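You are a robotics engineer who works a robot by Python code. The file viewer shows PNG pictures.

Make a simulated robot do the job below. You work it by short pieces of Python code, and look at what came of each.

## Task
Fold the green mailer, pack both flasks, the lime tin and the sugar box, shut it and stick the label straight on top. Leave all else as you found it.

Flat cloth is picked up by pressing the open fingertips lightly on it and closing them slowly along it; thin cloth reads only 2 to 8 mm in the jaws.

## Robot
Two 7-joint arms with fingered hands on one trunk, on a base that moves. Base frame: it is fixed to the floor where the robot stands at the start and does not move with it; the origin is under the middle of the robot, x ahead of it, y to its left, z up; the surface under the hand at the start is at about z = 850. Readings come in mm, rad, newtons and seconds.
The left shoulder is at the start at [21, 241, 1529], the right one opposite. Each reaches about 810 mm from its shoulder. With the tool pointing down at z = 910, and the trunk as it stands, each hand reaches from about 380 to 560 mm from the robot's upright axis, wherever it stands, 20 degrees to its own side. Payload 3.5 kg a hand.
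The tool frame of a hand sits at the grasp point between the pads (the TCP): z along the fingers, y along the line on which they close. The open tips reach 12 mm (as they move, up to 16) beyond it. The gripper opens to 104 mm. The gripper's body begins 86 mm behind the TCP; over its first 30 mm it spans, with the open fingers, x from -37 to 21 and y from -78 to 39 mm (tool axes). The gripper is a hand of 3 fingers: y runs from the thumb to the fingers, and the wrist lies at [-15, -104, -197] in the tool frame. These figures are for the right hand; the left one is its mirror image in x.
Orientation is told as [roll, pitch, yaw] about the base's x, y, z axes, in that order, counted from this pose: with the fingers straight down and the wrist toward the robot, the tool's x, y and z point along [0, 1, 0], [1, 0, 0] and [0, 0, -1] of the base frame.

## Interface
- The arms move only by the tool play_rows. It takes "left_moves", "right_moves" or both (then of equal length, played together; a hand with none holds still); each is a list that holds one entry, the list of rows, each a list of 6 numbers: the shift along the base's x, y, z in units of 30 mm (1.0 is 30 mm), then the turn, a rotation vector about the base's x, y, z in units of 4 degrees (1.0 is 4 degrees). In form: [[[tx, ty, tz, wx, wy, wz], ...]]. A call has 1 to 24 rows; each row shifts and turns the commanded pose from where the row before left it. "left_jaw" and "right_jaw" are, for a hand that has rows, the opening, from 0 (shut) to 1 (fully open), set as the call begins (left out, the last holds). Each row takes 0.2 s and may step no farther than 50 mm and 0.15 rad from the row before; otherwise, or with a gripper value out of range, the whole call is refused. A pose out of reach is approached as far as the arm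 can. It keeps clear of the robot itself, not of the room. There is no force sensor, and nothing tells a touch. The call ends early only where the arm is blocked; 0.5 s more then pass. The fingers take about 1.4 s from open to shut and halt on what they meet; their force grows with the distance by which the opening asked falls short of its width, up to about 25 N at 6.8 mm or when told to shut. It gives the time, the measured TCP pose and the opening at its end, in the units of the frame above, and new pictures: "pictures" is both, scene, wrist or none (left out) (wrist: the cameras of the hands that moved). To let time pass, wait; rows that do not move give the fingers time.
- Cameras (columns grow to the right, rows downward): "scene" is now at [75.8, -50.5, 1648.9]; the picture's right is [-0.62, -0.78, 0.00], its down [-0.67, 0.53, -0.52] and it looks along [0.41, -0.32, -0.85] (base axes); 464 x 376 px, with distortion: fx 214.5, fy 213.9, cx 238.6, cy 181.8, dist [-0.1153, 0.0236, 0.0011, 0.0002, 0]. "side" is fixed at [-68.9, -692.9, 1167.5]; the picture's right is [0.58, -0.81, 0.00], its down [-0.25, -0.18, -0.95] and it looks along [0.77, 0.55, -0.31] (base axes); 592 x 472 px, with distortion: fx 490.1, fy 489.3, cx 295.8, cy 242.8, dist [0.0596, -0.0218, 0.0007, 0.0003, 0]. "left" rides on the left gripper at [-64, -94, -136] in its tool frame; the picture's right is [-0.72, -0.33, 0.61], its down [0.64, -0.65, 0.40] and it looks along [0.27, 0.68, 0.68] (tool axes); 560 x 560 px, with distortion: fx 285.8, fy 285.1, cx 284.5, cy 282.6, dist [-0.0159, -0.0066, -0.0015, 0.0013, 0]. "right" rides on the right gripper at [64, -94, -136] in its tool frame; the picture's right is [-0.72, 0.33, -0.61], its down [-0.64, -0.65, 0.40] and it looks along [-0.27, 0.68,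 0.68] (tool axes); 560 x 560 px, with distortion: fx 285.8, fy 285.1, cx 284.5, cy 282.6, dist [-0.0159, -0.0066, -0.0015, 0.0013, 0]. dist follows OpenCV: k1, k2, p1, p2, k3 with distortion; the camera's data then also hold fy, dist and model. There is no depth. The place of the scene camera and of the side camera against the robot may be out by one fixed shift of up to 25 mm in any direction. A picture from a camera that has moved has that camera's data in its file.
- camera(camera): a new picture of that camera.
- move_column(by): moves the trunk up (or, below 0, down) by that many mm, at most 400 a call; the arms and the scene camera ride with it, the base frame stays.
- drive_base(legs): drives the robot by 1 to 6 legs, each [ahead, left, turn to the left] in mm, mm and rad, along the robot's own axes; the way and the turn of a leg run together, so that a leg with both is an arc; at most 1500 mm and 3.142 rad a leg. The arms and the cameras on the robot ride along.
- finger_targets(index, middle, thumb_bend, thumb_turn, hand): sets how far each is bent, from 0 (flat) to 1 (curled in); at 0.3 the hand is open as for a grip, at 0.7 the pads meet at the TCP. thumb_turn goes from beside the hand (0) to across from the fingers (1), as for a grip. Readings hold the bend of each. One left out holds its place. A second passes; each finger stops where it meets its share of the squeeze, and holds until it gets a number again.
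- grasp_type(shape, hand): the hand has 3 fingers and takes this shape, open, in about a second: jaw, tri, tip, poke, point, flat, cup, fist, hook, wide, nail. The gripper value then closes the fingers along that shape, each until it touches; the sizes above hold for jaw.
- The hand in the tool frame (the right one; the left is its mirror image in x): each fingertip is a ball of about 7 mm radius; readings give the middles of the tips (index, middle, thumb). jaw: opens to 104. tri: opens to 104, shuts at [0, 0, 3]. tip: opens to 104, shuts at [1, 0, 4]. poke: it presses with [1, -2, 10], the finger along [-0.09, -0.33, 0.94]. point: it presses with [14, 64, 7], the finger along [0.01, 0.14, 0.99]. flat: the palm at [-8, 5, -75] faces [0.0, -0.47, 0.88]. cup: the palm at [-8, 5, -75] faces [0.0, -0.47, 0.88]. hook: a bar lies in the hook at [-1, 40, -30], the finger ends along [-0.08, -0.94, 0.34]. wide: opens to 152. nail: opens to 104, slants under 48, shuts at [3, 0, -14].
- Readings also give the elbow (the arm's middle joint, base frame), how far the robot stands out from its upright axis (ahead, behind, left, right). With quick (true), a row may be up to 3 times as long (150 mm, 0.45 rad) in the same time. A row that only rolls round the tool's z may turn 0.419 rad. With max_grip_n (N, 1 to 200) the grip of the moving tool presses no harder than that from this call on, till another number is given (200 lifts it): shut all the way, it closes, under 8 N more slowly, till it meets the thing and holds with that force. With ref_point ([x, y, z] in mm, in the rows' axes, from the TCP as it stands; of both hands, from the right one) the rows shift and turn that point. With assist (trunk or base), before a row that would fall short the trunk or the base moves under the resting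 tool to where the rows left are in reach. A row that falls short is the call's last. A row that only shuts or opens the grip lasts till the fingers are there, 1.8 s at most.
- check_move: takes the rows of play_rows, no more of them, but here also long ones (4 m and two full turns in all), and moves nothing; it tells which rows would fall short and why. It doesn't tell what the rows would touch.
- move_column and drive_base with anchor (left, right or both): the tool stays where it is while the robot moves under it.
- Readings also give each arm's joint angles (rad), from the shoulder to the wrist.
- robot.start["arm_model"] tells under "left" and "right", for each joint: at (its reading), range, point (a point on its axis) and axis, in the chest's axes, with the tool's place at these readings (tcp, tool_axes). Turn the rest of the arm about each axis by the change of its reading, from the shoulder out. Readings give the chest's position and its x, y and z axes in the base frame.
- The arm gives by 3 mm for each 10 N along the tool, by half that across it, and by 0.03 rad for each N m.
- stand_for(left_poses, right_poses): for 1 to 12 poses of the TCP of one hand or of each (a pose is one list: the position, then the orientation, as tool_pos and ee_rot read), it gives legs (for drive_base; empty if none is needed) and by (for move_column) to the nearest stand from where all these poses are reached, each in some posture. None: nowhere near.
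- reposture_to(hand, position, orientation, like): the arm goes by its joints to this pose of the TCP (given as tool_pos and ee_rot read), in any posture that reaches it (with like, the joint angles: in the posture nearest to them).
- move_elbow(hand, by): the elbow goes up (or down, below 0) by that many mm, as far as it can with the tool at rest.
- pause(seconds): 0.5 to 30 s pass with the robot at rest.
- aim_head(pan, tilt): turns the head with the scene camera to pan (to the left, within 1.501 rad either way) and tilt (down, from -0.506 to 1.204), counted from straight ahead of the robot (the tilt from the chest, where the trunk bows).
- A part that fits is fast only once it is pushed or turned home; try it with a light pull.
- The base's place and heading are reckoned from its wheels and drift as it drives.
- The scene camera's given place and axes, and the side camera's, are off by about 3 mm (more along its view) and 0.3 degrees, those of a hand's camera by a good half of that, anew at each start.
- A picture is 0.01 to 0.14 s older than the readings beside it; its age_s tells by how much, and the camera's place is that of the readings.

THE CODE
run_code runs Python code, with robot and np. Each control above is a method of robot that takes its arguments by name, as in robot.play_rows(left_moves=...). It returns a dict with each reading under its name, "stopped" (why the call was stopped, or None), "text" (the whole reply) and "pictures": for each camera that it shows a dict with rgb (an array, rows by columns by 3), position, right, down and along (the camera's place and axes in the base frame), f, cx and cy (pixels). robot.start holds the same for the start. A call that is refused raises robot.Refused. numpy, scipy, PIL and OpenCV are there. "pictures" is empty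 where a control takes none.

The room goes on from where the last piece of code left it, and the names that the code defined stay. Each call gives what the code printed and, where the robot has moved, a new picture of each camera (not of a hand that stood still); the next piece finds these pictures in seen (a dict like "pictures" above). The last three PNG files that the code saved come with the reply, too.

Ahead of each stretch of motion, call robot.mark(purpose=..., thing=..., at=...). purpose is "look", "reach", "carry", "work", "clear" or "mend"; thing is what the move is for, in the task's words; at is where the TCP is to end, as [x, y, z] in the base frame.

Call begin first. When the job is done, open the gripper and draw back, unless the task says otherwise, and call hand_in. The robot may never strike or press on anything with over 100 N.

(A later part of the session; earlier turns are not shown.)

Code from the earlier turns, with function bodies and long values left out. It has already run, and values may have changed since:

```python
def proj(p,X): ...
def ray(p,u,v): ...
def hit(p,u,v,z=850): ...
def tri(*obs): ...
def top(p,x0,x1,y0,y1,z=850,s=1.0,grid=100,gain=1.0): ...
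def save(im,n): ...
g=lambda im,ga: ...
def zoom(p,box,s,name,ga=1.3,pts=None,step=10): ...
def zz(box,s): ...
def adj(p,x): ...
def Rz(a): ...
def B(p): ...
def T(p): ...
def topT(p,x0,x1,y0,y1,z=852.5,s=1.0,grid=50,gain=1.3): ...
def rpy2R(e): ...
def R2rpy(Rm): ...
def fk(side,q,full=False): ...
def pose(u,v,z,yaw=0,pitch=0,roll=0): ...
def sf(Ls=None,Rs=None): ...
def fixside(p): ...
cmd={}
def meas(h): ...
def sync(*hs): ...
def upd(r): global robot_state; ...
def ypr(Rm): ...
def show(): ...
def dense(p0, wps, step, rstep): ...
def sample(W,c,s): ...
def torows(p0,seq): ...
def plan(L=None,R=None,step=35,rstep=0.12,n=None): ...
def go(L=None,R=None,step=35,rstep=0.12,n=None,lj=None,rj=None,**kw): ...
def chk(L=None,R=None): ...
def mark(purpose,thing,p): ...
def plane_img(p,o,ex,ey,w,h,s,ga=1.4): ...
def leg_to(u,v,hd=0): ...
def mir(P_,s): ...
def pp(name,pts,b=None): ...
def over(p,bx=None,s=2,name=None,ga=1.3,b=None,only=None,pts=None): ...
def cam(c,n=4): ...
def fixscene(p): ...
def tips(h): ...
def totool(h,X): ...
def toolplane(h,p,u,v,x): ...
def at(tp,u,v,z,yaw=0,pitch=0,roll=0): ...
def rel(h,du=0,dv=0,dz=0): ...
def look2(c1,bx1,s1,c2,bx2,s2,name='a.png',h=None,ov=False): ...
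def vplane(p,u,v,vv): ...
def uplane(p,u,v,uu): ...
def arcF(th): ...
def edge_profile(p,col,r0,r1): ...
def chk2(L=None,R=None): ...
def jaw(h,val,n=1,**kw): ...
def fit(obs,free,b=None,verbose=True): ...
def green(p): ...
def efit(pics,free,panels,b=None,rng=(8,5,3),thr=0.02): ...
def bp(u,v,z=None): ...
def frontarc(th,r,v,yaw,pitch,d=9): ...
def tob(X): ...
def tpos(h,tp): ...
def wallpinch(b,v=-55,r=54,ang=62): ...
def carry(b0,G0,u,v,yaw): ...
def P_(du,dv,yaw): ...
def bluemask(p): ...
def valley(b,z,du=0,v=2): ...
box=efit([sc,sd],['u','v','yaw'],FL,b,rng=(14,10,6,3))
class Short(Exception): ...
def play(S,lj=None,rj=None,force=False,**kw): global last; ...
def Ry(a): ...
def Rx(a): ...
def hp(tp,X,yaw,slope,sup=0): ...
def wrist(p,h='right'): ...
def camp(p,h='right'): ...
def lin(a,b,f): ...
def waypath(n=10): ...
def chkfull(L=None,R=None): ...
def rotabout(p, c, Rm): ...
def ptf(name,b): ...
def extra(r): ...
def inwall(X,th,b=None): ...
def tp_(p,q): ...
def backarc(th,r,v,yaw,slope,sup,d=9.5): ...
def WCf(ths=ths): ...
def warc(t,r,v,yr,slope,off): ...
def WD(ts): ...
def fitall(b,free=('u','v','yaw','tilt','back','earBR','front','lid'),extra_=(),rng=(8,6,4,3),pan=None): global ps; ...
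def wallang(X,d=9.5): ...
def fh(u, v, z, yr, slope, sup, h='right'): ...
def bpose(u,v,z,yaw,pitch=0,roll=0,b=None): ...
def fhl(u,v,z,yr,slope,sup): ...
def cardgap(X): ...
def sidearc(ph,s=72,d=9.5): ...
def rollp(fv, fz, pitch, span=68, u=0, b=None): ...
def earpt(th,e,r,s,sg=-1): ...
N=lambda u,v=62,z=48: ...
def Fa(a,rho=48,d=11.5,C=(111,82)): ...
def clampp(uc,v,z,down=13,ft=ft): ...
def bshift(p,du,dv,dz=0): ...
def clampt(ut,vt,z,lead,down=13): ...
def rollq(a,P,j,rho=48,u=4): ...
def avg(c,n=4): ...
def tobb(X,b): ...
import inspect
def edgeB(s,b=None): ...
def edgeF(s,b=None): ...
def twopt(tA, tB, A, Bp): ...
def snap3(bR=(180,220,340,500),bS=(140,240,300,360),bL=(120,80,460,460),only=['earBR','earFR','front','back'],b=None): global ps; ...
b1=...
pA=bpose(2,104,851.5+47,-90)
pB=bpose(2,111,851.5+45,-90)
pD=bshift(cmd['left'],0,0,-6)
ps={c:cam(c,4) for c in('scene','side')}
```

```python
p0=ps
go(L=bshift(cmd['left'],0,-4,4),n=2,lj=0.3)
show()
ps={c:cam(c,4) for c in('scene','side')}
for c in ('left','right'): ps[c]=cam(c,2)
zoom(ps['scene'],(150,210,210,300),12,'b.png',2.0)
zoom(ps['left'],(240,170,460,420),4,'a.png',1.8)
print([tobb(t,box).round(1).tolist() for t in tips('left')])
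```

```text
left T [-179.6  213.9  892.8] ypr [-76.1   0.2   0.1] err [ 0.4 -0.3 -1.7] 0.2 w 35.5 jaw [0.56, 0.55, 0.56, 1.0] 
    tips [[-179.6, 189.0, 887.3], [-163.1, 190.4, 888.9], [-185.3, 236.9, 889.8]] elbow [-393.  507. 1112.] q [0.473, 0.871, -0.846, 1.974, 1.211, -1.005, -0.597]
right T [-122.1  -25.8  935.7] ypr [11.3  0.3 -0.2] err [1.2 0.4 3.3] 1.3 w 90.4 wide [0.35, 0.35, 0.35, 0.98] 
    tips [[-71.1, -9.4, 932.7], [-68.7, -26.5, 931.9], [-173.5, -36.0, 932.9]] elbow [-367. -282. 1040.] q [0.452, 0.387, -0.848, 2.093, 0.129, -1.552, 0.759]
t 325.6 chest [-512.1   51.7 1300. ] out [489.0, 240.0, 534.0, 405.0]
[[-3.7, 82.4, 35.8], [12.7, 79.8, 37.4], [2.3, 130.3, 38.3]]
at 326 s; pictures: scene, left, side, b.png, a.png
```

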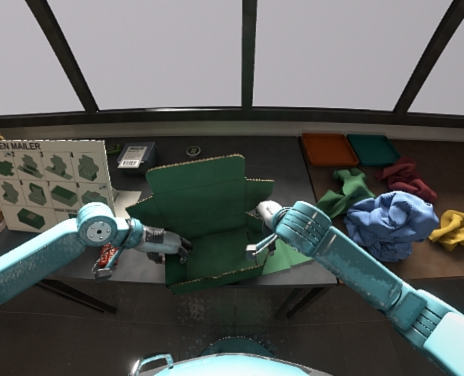

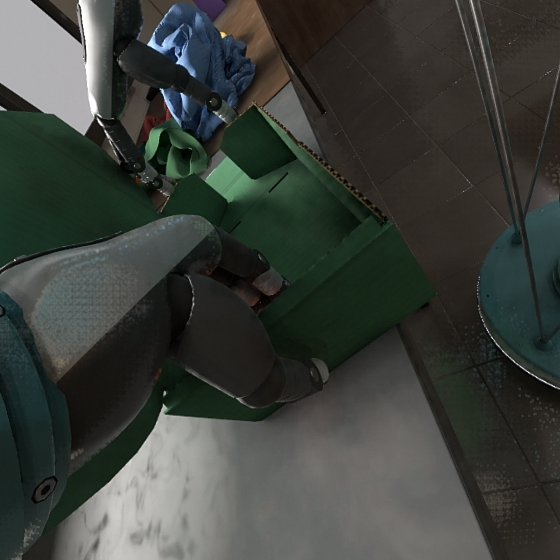

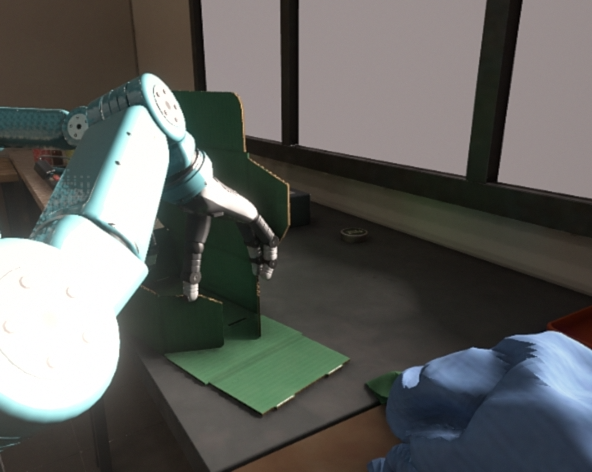

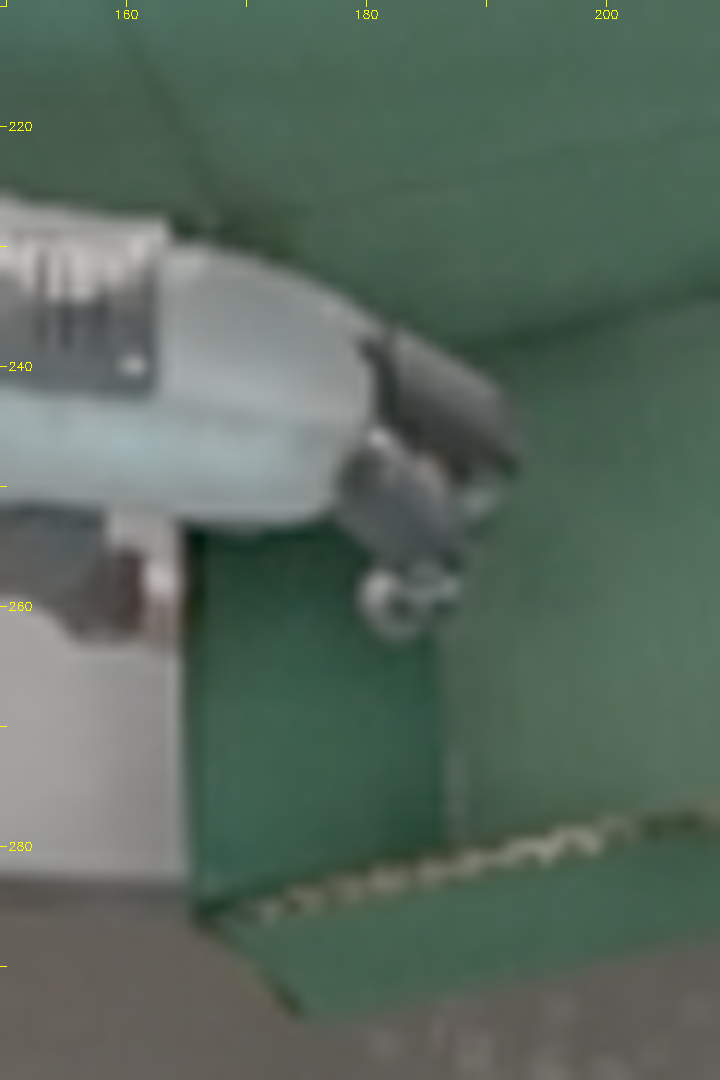

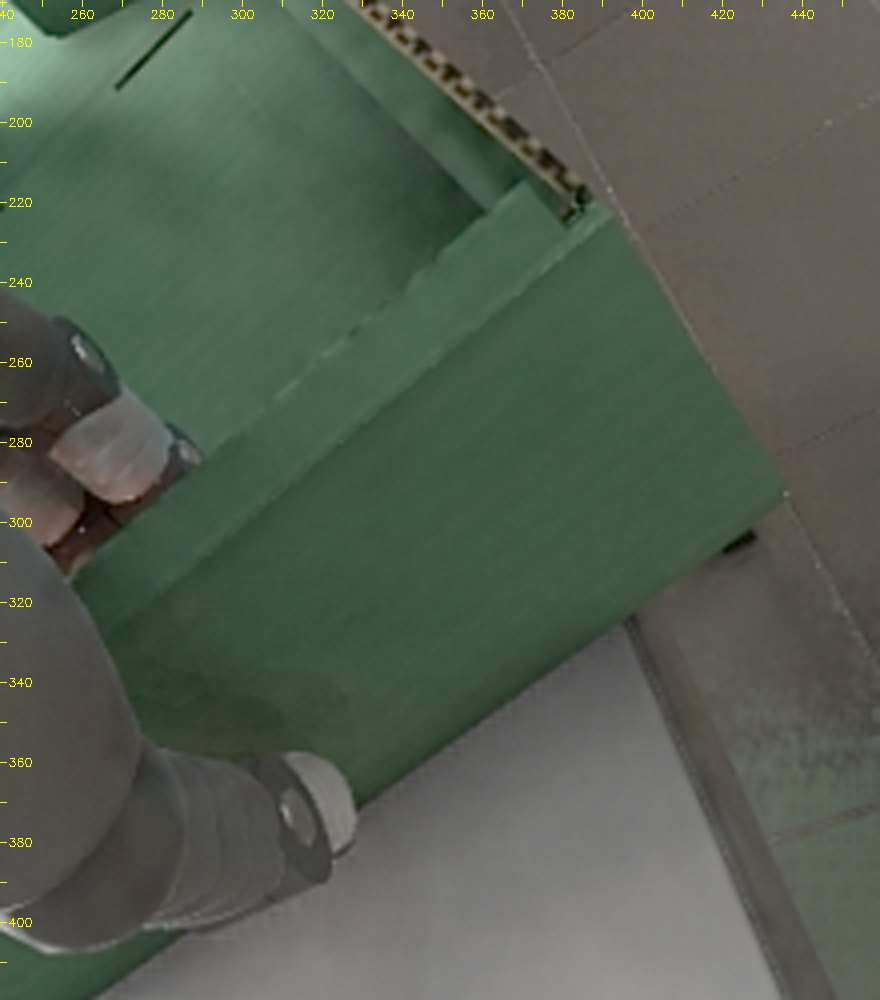

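```python
b1=efit([ps['scene'],ps['side'],ps['right']],['u','v','yaw','back','earBR','earFR','front','lid'],['base','front','back','lid','flap','earFR','earBR','outR','inR','wingR'],dict(box,front=90,back=90,earBR=47,earFR=55),rng=(6,4,3,2))
box.update({k:float(b1[k]) for k in('u','v','yaw','back','front','earBR','earFR','lid')})
pA=rollp(88,27,8,42,3);pB=rollp(101,22,15,22,3)
for p in(pA,pB): print(tobb(T(p[0]),box).round(1),tobb(tp_(p,[0,5,-75]),box).round(1),tobb(camp(p,'left'),box).round(1),camp(p,'left').round())
print(chkfull(L=[pA,pB]))
mark('work','green mailer left inner wall',pB)
play({'left':[pA,pB,pB]},lj=0.0,max_grip_n=16)
show()
ps={c:cam(c,4) for c in('scene','side')}
for c in ('left','right'): ps[c]=cam(c,2)
zoom(ps['scene'],(150,210,210,300),12,'b.png',2.0)
zoom(ps['left'],(200,120,460,420),3,'a.png',1.8)
print([tobb(t,box).round(1).tolist() for t in tips('left')])
```

```text
{'u': np.float64(-156.1), 'v': np.float64(111.5), 'yaw': np.float64(13.8), 'back': np.float64(91.2), 'earBR': np.float64(40.2), 'earFR': np.float64(55.6), 'front': np.float64(88.7), 'lid': np.float64(1.0)} n [223, 107, 110] med 0.49
[  1.  109.4  28. ] [  1.  114.8 103. ] [-63.  221.4 149.6] [-270.  312. 1001.]
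[  1.  112.7  23. ] [  1.  127.2  96.8] [-63.  238.7 130.1] [-274.  328.  982.]
every row is in reach
left T [-181.2  221.   872.4] ypr [-76.6 -14.8   0.2] err [ 0.8 -0.2 -2.1] 0.4 w 18.5 jaw [0.58, 0.58, 0.67, 1.0] 
    tips [[-181.1, 197.9, 873.4], [-165.6, 201.5, 873.5], [-183.5, 232.3, 865.7]] elbow [-427.  523. 1110.] q [0.297, 0.922, -0.752, 1.834, 1.618, -0.757, -1.089]
right T [-122.2  -25.7  935.7] ypr [11.3  0.3 -0.2] err [1.1 0.5 3.3] 1.3 w 90.4 wide [0.35, 0.35, 0.35, 0.98] 
    tips [[-71.1, -9.3, 932.7], [-68.7, -26.4, 931.9], [-173.6, -38.0, 933.2]] elbow [-367. -282. 1040.] q [0.452, 0.387, -0.848, 2.093, 0.129, -1.552, 0.759]
t 327.0 chest [-512.1   51.8 1300. ] out [489.0, 240.0, 546.0, 405.0]
[[-3.7, 89.8, 21.9], [12.2, 89.7, 22.0], [2.1, 123.8, 14.2]]
at 327 s; pictures: scene, left, side, b.png, a.png
```

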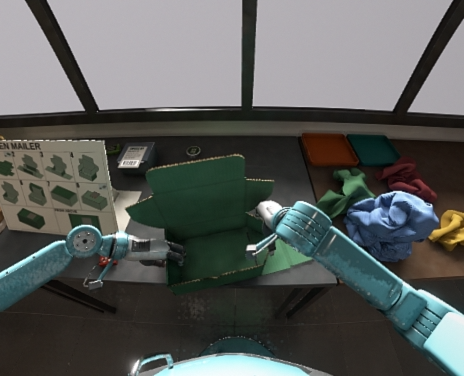

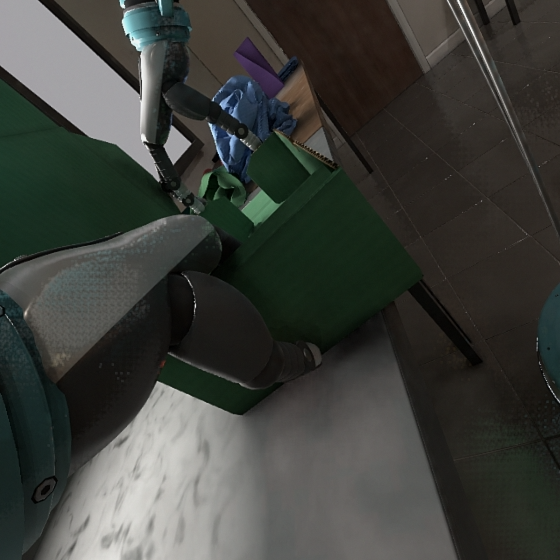

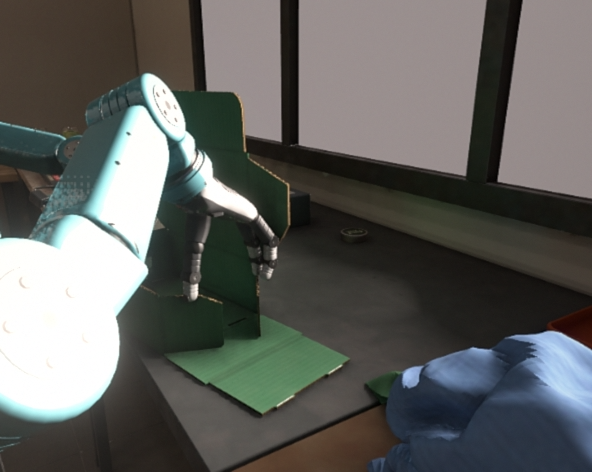

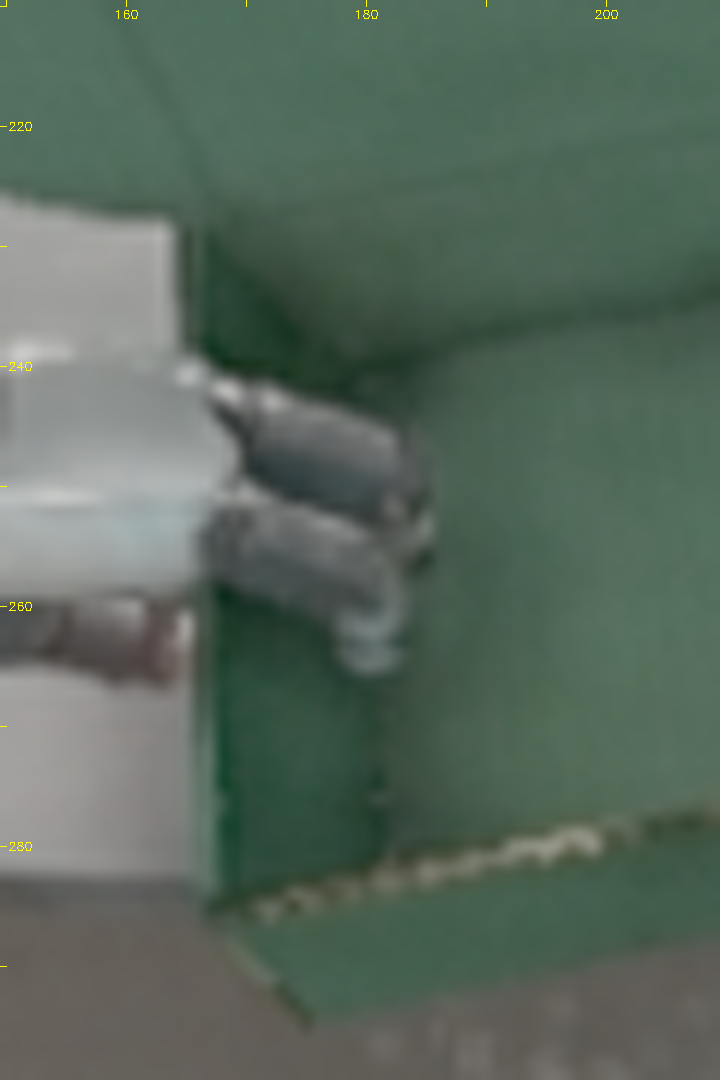

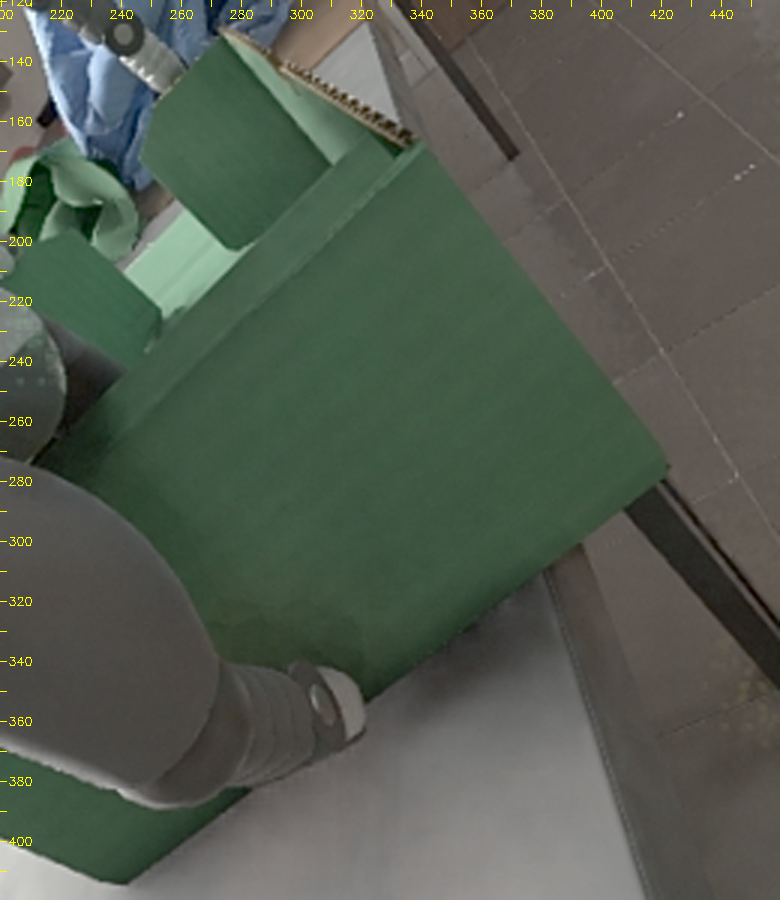

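```python
jaw('left',0.0,n=2,max_grip_n=200)
show()
ps={c:cam(c,4) for c in('scene','side')}
for c in ('left','right'): ps[c]=cam(c,2)
zoom(ps['scene'],(150,210,210,300),12,'b.png',2.0)
zoom(ps['left'],(200,120,460,420),3,'a.png',1.8)
print([tobb(t,box).round(1).tolist() for t in tips('left')])
```

```text
left T [-182.2  223.8  871.2] ypr [-76.4 -13.8  -0.1] err [-0.3  2.6 -3.3] 1.2 w 14.4 jaw [0.68, 0.66, 0.68, 1.0] 
    tips [[-184.6, 209.5, 871.8], [-168.0, 212.9, 873.3], [-183.3, 229.3, 868.7]] elbow [-424.  520. 1109.] q [0.302, 0.925, -0.759, 1.84, 1.593, -0.761, -1.065]
right T [-122.1  -25.7  935.7] ypr [11.3  0.3 -0.2] err [1.2 0.6 3.3] 1.3 w 90.1 wide [0.35, 0.35, 0.35, 0.98] 
    tips [[-71.0, -9.2, 932.7], [-68.6, -26.4, 931.9], [-173.5, -38.0, 933.2]] elbow [-367. -282. 1040.] q [0.452, 0.387, -0.848, 2.093, 0.129, -1.552, 0.759]
t 327.9 chest [-512.    52.2 1300. ] out [489.0, 240.0, 547.0, 405.0]
[[-4.4, 102.0, 20.3], [12.5, 101.3, 21.8], [1.6, 120.9, 17.2]]
at 328 s; pictures: scene, left, side, b.png, a.png
```

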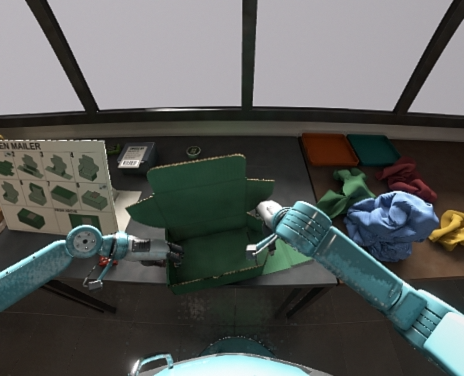

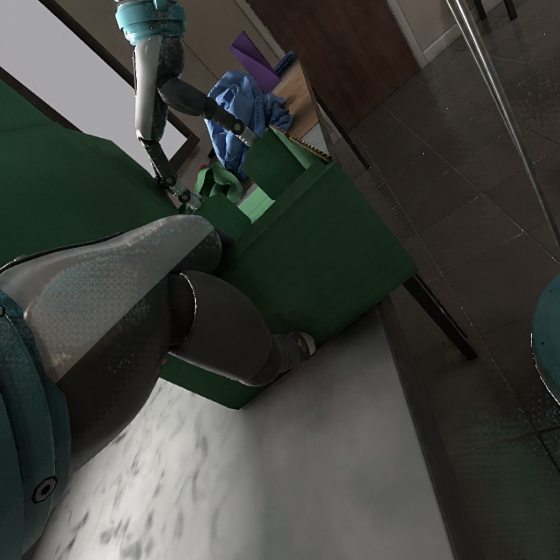

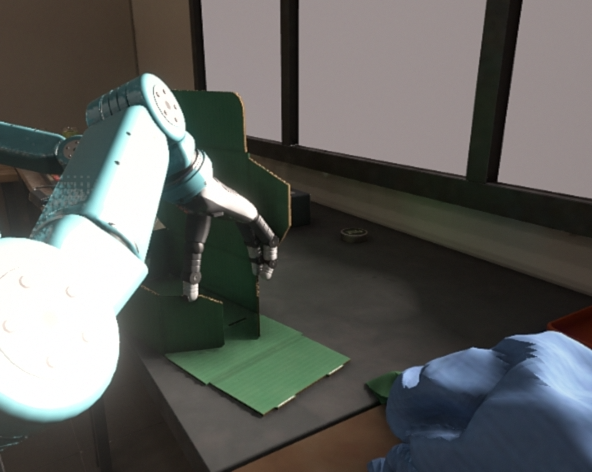

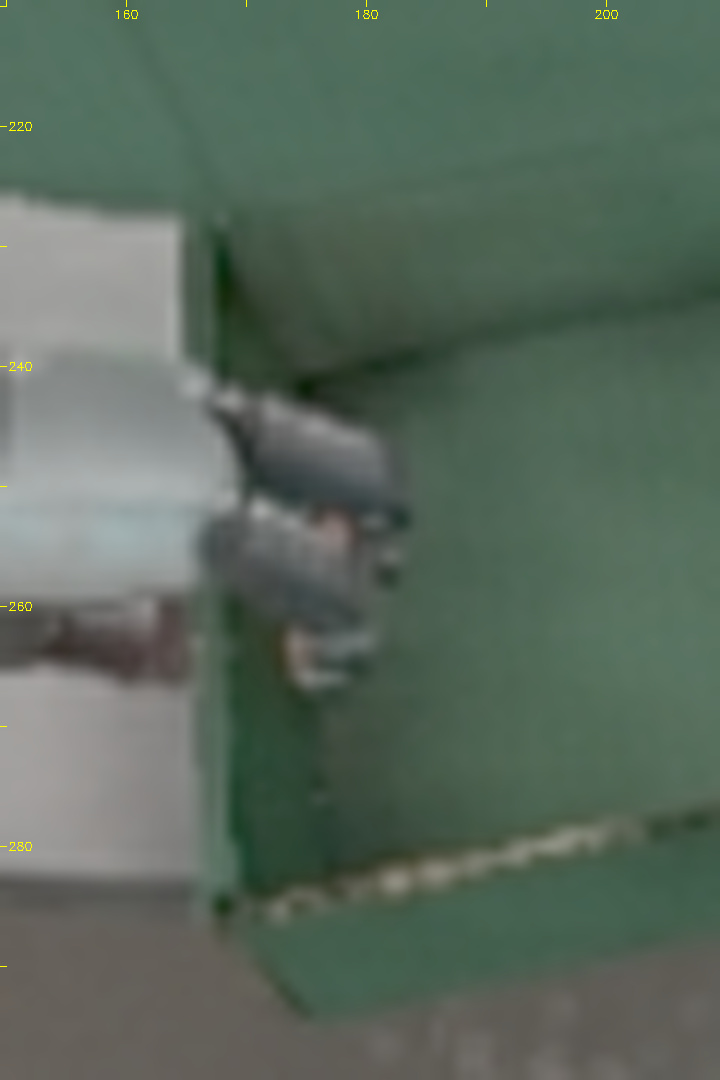

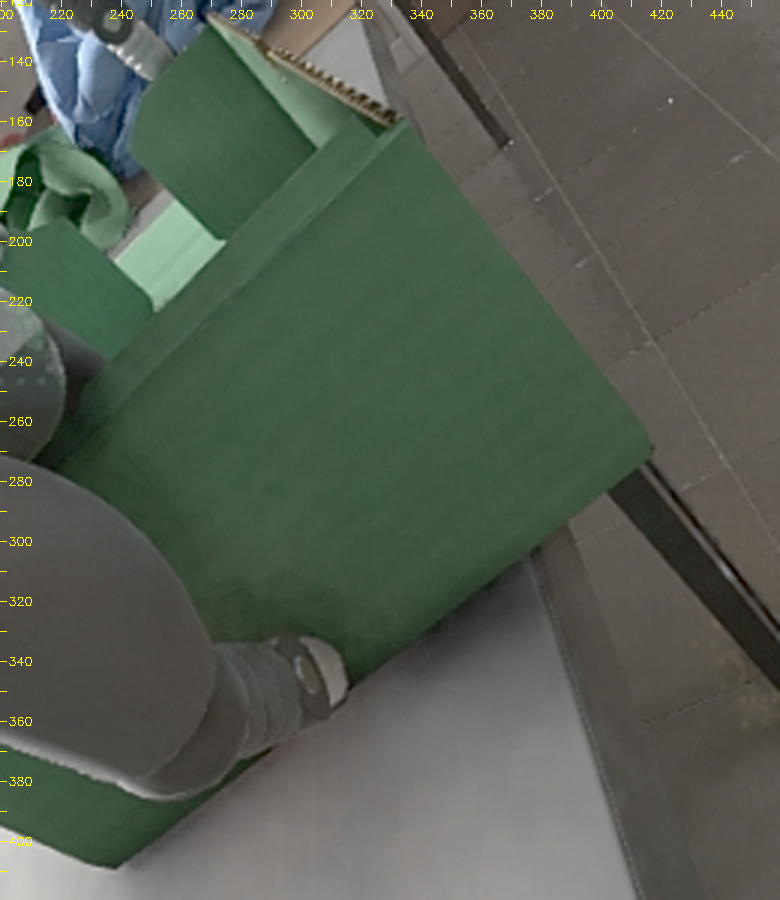

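```python
p0=ps
c0=cmd['left']
play({'left':[bshift(c0,0,1,-4),bshift(c0,0,1,-8),bshift(c0,0,1,-12),bshift(c0,0,1,-12)]})
show()
ps={c:cam(c,4) for c in('scene','side')}
for c in ('left','right'): ps[c]=cam(c,2)
zoom(ps['scene'],(150,210,210,300),12,'b.png',2.0)
save(np.hstack([zoom(p['left'],(280,120,370,210),6,None,1.9) for p in(p0,ps)]),'a.png')
print([tobb(t,box).round(1).tolist() for t in tips('left')])
```

```text
left T [-182.3  225.2  867.8] ypr [-76.1 -14.2   0.3] err [-0.1  3.   5.3] 0.9 w 14.4 jaw [0.68, 0.66, 0.68, 1.0] 
    tips [[-184.6, 210.9, 868.5], [-168.1, 214.3, 870.0], [-184.6, 230.7, 864.9]] elbow [-429.  520. 1110.] q [0.295, 0.918, -0.757, 1.826, 1.602, -0.756, -1.084]
right T [-123.9  -25.6  936.2] ypr [11.3  0.3 -0.2] err [-0.7  0.7  3.8] 1.3 w 90.1 wide [0.35, 0.35, 0.35, 0.98] 
    tips [[-72.9, -9.1, 933.2], [-70.5, -26.3, 932.4], [-175.3, -37.8, 933.7]] elbow [-367. -282. 1040.] q [0.452, 0.387, -0.848, 2.091, 0.129, -1.55, 0.759]
t 328.8 chest [-512.2   51.3 1299.3] out [488.0, 240.0, 545.0, 405.0]
[[-4.1, 103.3, 17.0], [12.8, 102.7, 18.5], [0.7, 122.5, 13.4]]
at 329 s; pictures: scene, side, b.png, a.png
```

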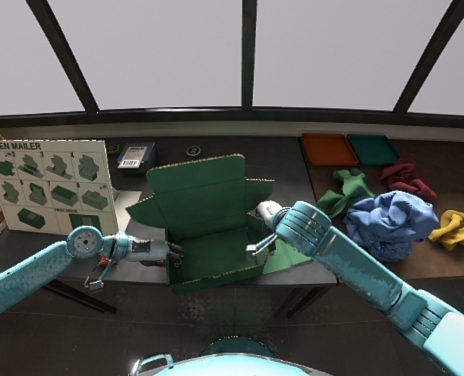

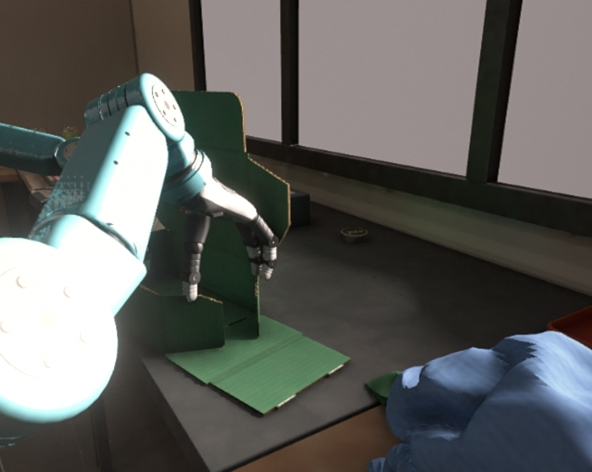

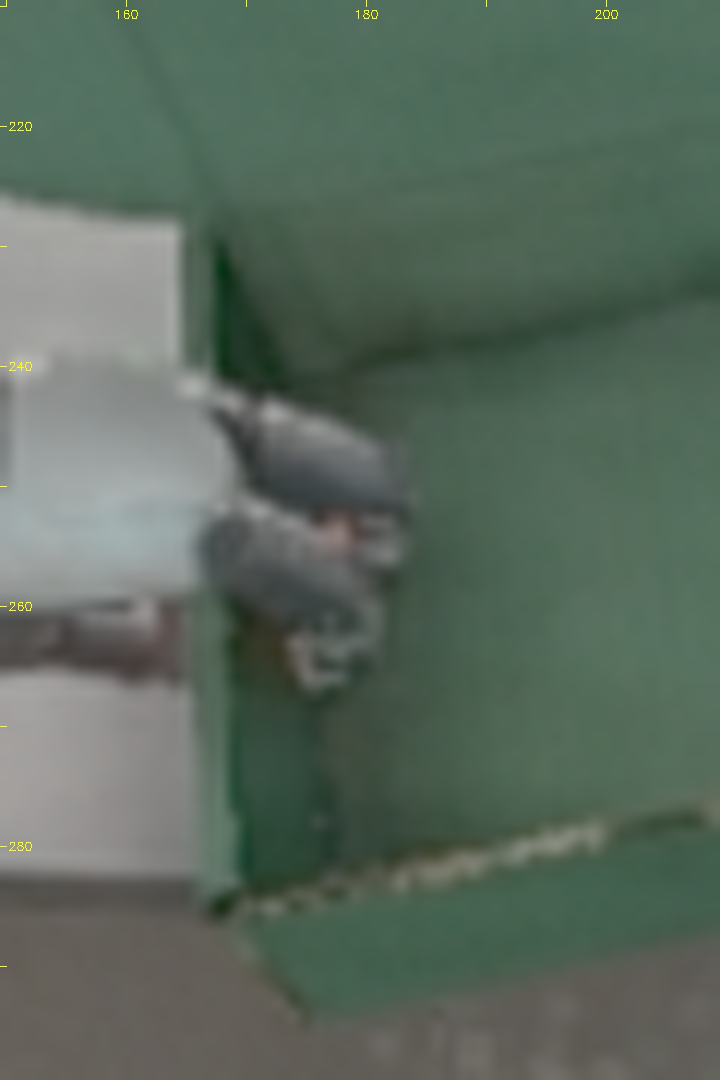

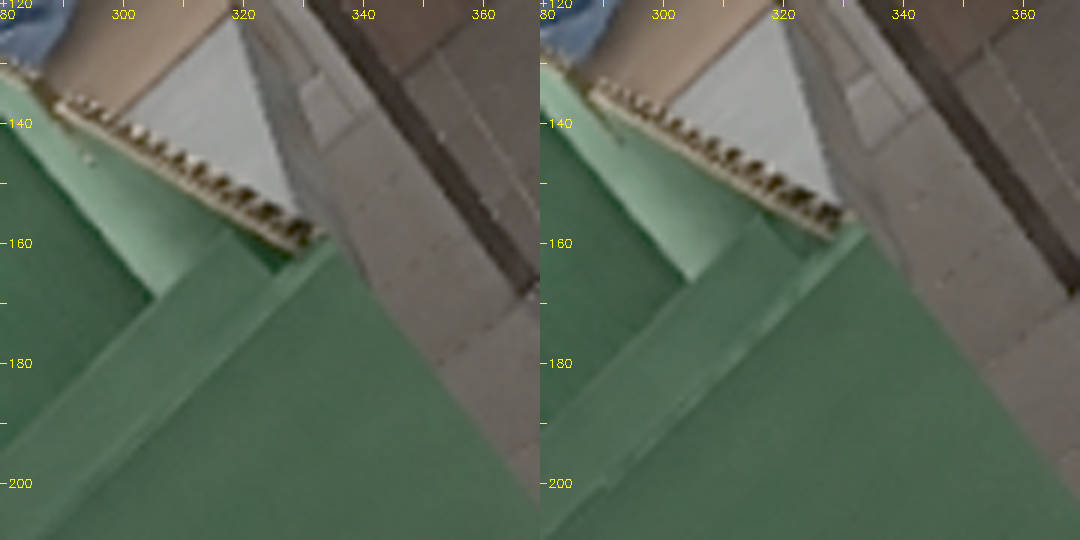

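```python
PK=np.array([1.6,0.3,3.4])
def pokep(u,v,z,yr=90,pitch=-19,roll=10,t=PK):
    p,Rm=bpose(u,v,851.5+z,yr,pitch,roll);return p-Rm@t,Rm
for r_ in(10,-10):
    q=pokep(-45,108.5,110,roll=r_);print(r_,tobb(tp_(q,[0,0,-100]),box).round(),tobb(camp(q),box).round(),wrist(q).round())
```

```text
10 [-25.  75. 206.] [-82. -29. 219.] [-137.   61. 1111.]
-10 [-61.  75. 206.] [-131.  -22.  199.] [-205.   43. 1117.]
at 329 s; pictures: none, as the robot has not moved
```

```python
pre=pokep(-44,108.5,108,roll=-10)
mark('reach','green mailer left inner wall top',pre)
up=bshift(cmd['right'],-4,0,36)
Lh=bshift(cmd['left'],0,0,5)
go(R=up,L=Lh,step=20)
upd(robot.grasp_type(shape='poke',hand='right'))
midp=bpose(-40,-10,851.5+135,45,-10,-5)
print(chkfull(R=[midp,pre]))
go(R=[midp,pre],rstep=0.14,step=40)
show()
ps={c:cam(c,4) for c in('scene','side')}
for c in ('left','right'): ps[c]=cam(c,3)
box.update(outL=90,rollL=65,inL=117)
over(ps['right'],None,2,'a.png',2.0,only=['base','front','back','inL'],pts=tips('right')[:1])
zoom(ps['left'],(200,60,460,320),4,'b.png',1.8,pts=B(tips('right')[:1]))
for h in('left','right'): print(h,[tobb(t,box).round(1).tolist() for t in tips(h)])
```

```text
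every row is in reach
left T [-181.8  224.   868.4] ypr [-76.3 -14.8   0.1] err [0.4 1.9 0.9] 0.2 w 14.9 jaw [0.66, 0.66, 0.69, 1.0] 
    tips [[-183.1, 208.5, 870.9], [-167.7, 213.6, 870.2], [-183.5, 227.0, 865.8]] elbow [-425.  522. 1109.] q [0.29, 0.916, -0.752, 1.822, 1.62, -0.756, -1.1]
right T [-224.6  205.4  960.1] ypr [103.6 -18.9 -10.1] err [-1.2  0.2 -2.7] 0.3 w 0.0 poke [0.71, 0.93, 1.0, 1.0] 
    tips [[-226.7, 206.6, 956.7], [-220.0, 188.1, 1004.4], [-233.7, 187.3, 995.9]] elbow [-277. -227. 1088.] q [0.841, 0.227, -1.326, 1.777, 1.11, -0.773, -0.552]
t 334.1 chest [-510.7   52.8 1299.3] out [389.0, 240.0, 545.0, 338.0]
left [[-3.2, 100.6, 19.4], [13.0, 101.9, 18.7], [0.9, 118.7, 14.3]]
right [[-45.9, 109.1, 105.2], [-43.8, 89.6, 152.9], [-57.4, 92.0, 144.4]]
at 334 s; pictures: scene, right, side, a.png, b.png
```

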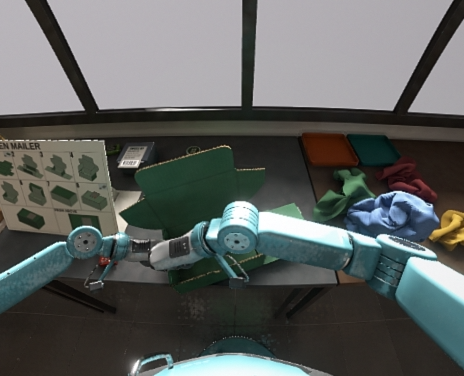

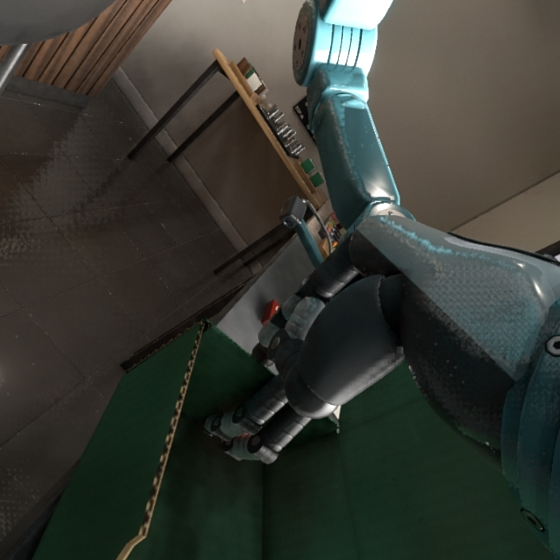

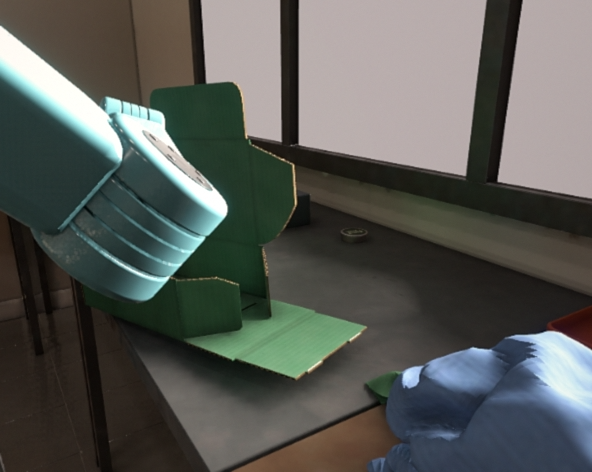

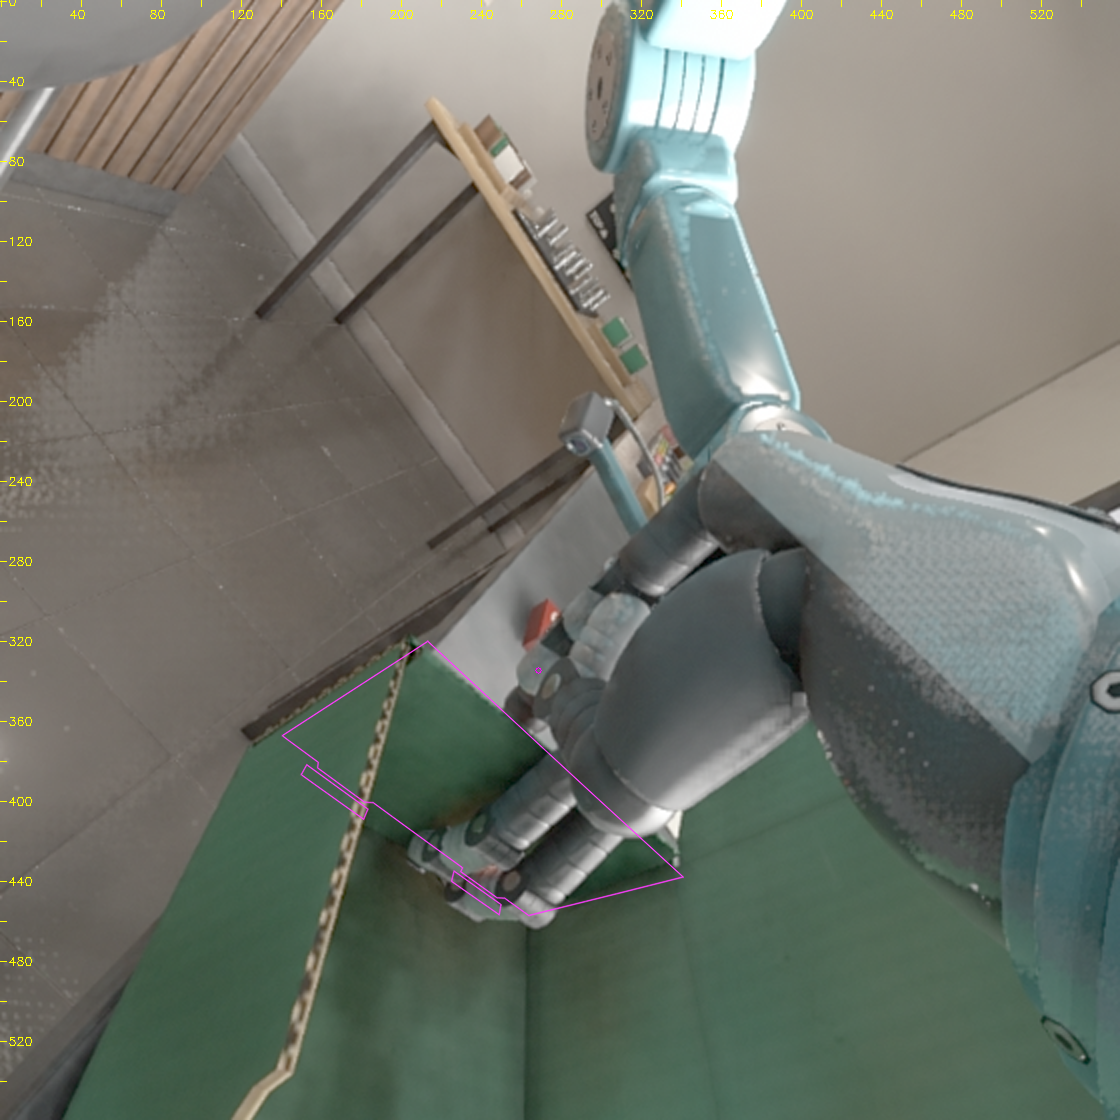

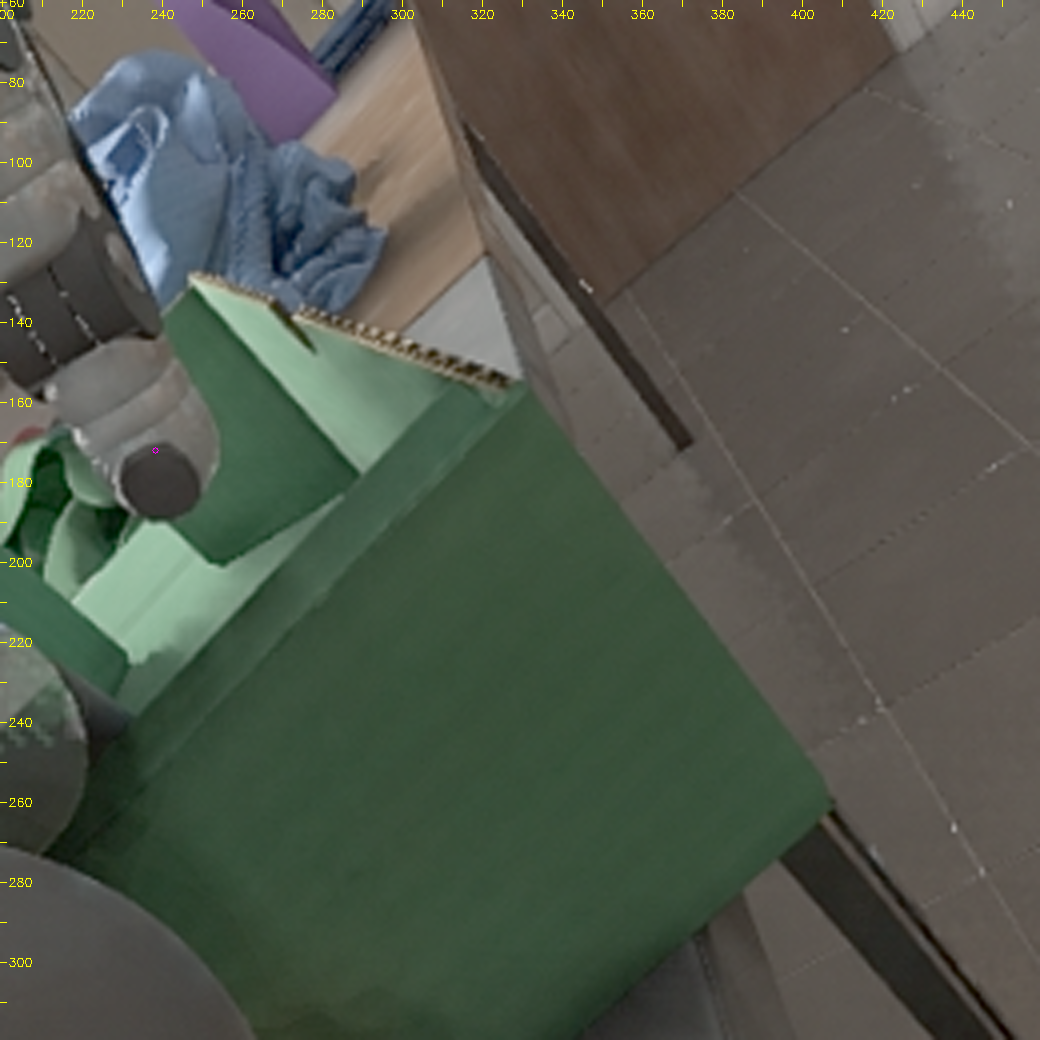

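```python
b0=dict(box,u=-143,v=115,yaw=21,roll=-5,z=862,earBR=48,earFR=48,front=90,back=90)
PR=['base','front','back','lid','flap','earFR','earBR','outR','inR','wingR','wingL']
b1=efit([ps['scene'],ps['side']],['u','v','yaw','roll','z','back','lid'],PR,b0,rng=(12,8,6,4,3,2))
b1=efit([ps['scene'],ps['side'],ps['right'],ps['left']],['u','v','yaw','roll','z','back','lid','front','earBR','earFR'],PR,b1,rng=(5,4,3,2))
over(ps['side'],(60,60,400,420),3,'c.png',b=b1)
over(ps['right'],(60,280,400,560),3,'a.png',2.0,only=['base','front','back','inL'],pts=tips('right')[:1],b=b1)
over(ps['left'],(200,60,460,320),4,'b.png',1.8,pts=tips('right')[:1],b=b1,only=['base','front','outL','rollL','earFR'])
def tof(X,b):
    Rm,t=ptf('base',b);return Rm.T@(np.array(X,float)-t)+[0,0,1]
for h in('left','right'): print(h,[tof(t,b1).round(1).tolist() for t in tips(h)])
print(pp('base',[(0,114),(0,-114),(-77,114),(77,114)],b1).round(1))
```

```text
{'u': np.float64(-145.0), 'v': np.float64(107.6), 'yaw': np.float64(18.2), 'roll': np.float64(-5.0), 'z': np.float64(858.7), 'back': np.float64(86.5), 'lid': np.float64(6.3)} n [208, 237] med 0.56
{'u': np.float64(-145.7), 'v': np.float64(108.9), 'yaw': np.float64(18.8), 'roll': np.float64(-4.5), 'z': np.float64(859.1), 'back': np.float64(89.7), 'lid': np.float64(1.9), 'front': np.float64(88.9), 'earBR': np.float64(45.9), 'earFR': np.float64(49.8)} n [196, 241, 43, 126] med 0.54
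left [[-3.3, 105.1, 21.2], [12.9, 104.9, 20.5], [2.3, 123.1, 17.5]]
right [[-45.2, 110.5, 107.6], [-44.8, 87.2, 153.7], [-58.1, 91.4, 145.5]]
[[-182.3  216.5  850.1]
 [-109.     1.4  868.1]
 [-255.2  191.7  850.1]
 [-109.4  241.4  850.1]]
at 334 s; pictures: c.png, a.png, b.png
```

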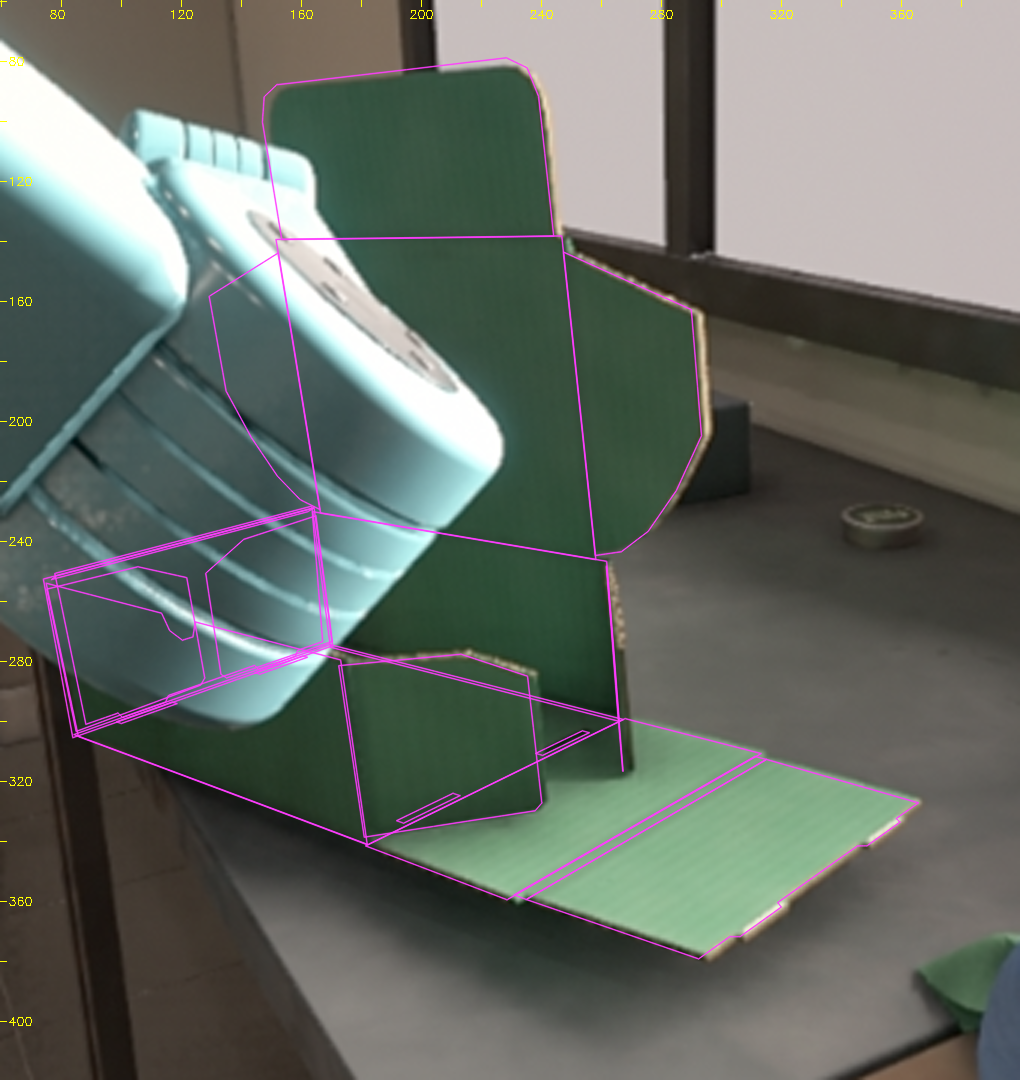

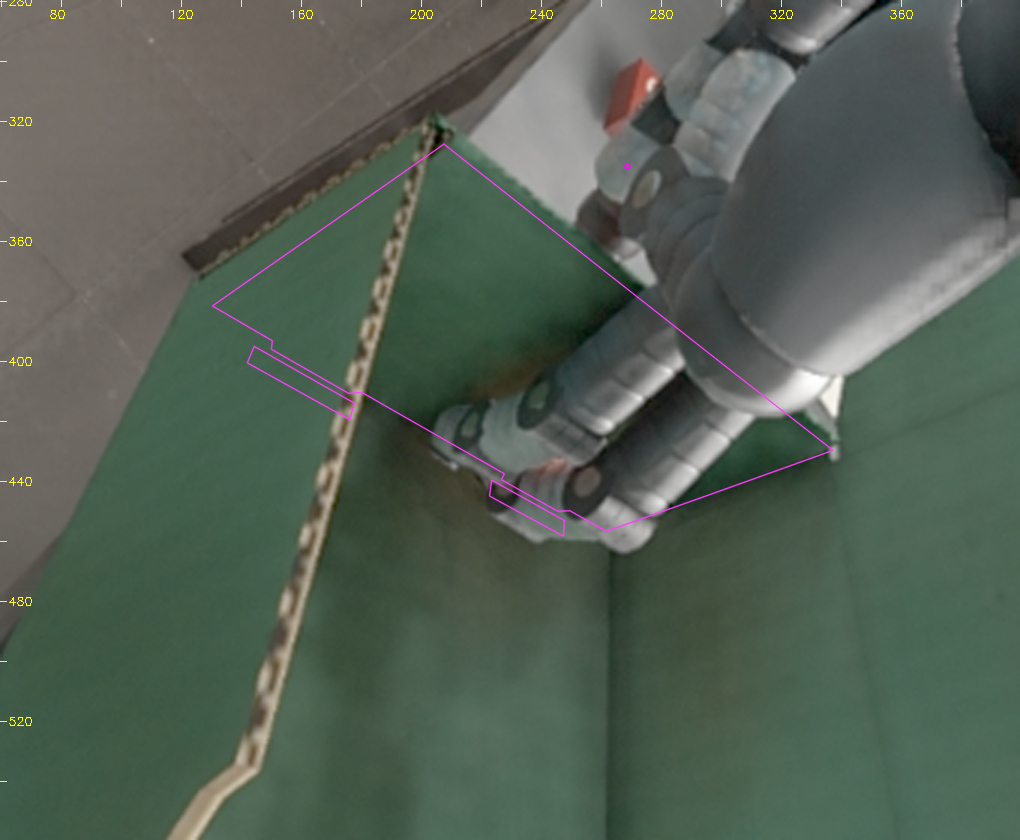

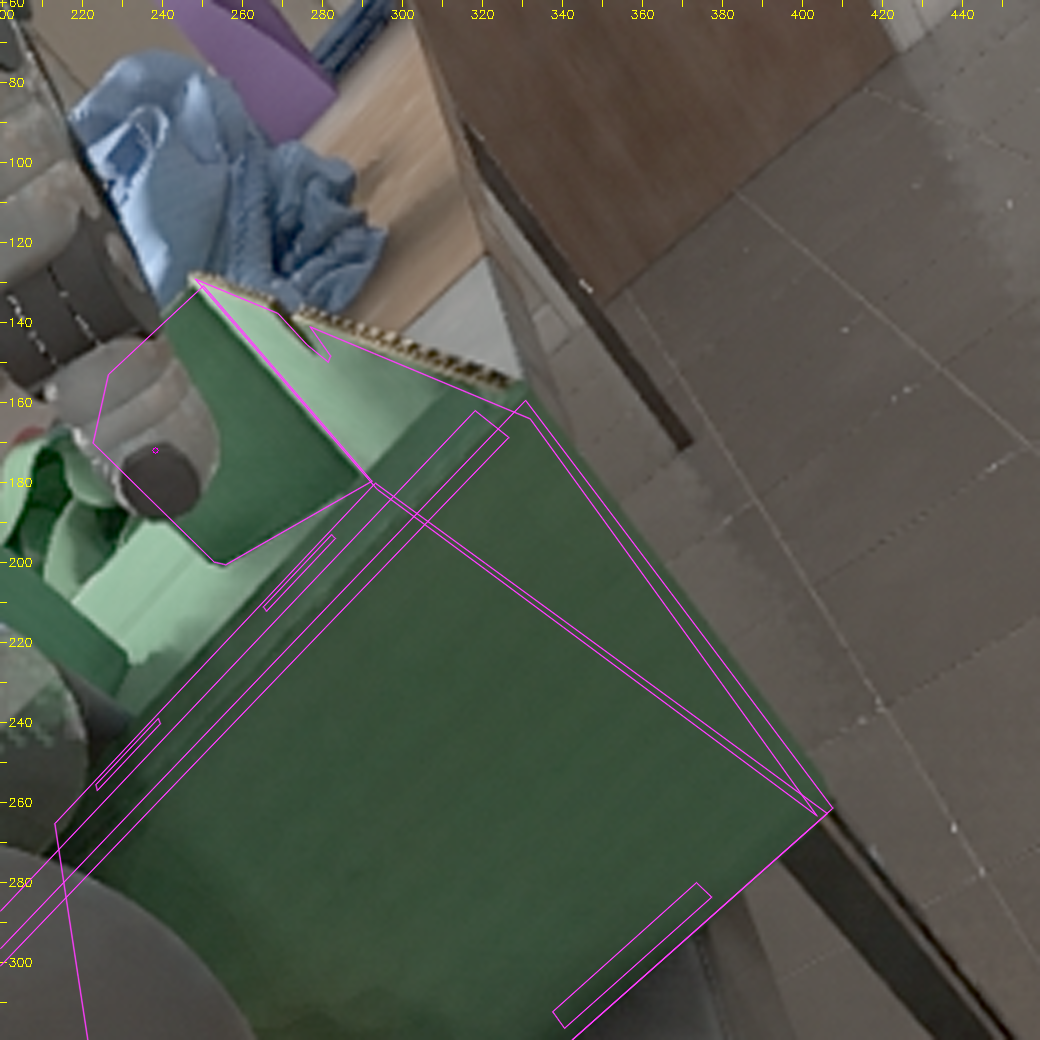

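```python
zoom(ps['right'],(190,305,290,385),10,'a.png',2.0)
def plane(p,a,b):
    r1=ray(p,a);r2=ray(p,b)
    return r1,r2
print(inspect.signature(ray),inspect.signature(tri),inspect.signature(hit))
print(ray(ps['right'],(213,325)))
zoom(ps['left'],(220,140,340,250),8,'b.png',2.0)
```

```text
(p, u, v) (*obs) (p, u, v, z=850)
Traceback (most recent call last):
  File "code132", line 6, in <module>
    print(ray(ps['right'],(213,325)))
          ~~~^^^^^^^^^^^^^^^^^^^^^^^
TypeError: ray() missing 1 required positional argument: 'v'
at 334 s; pictures: a.png
```

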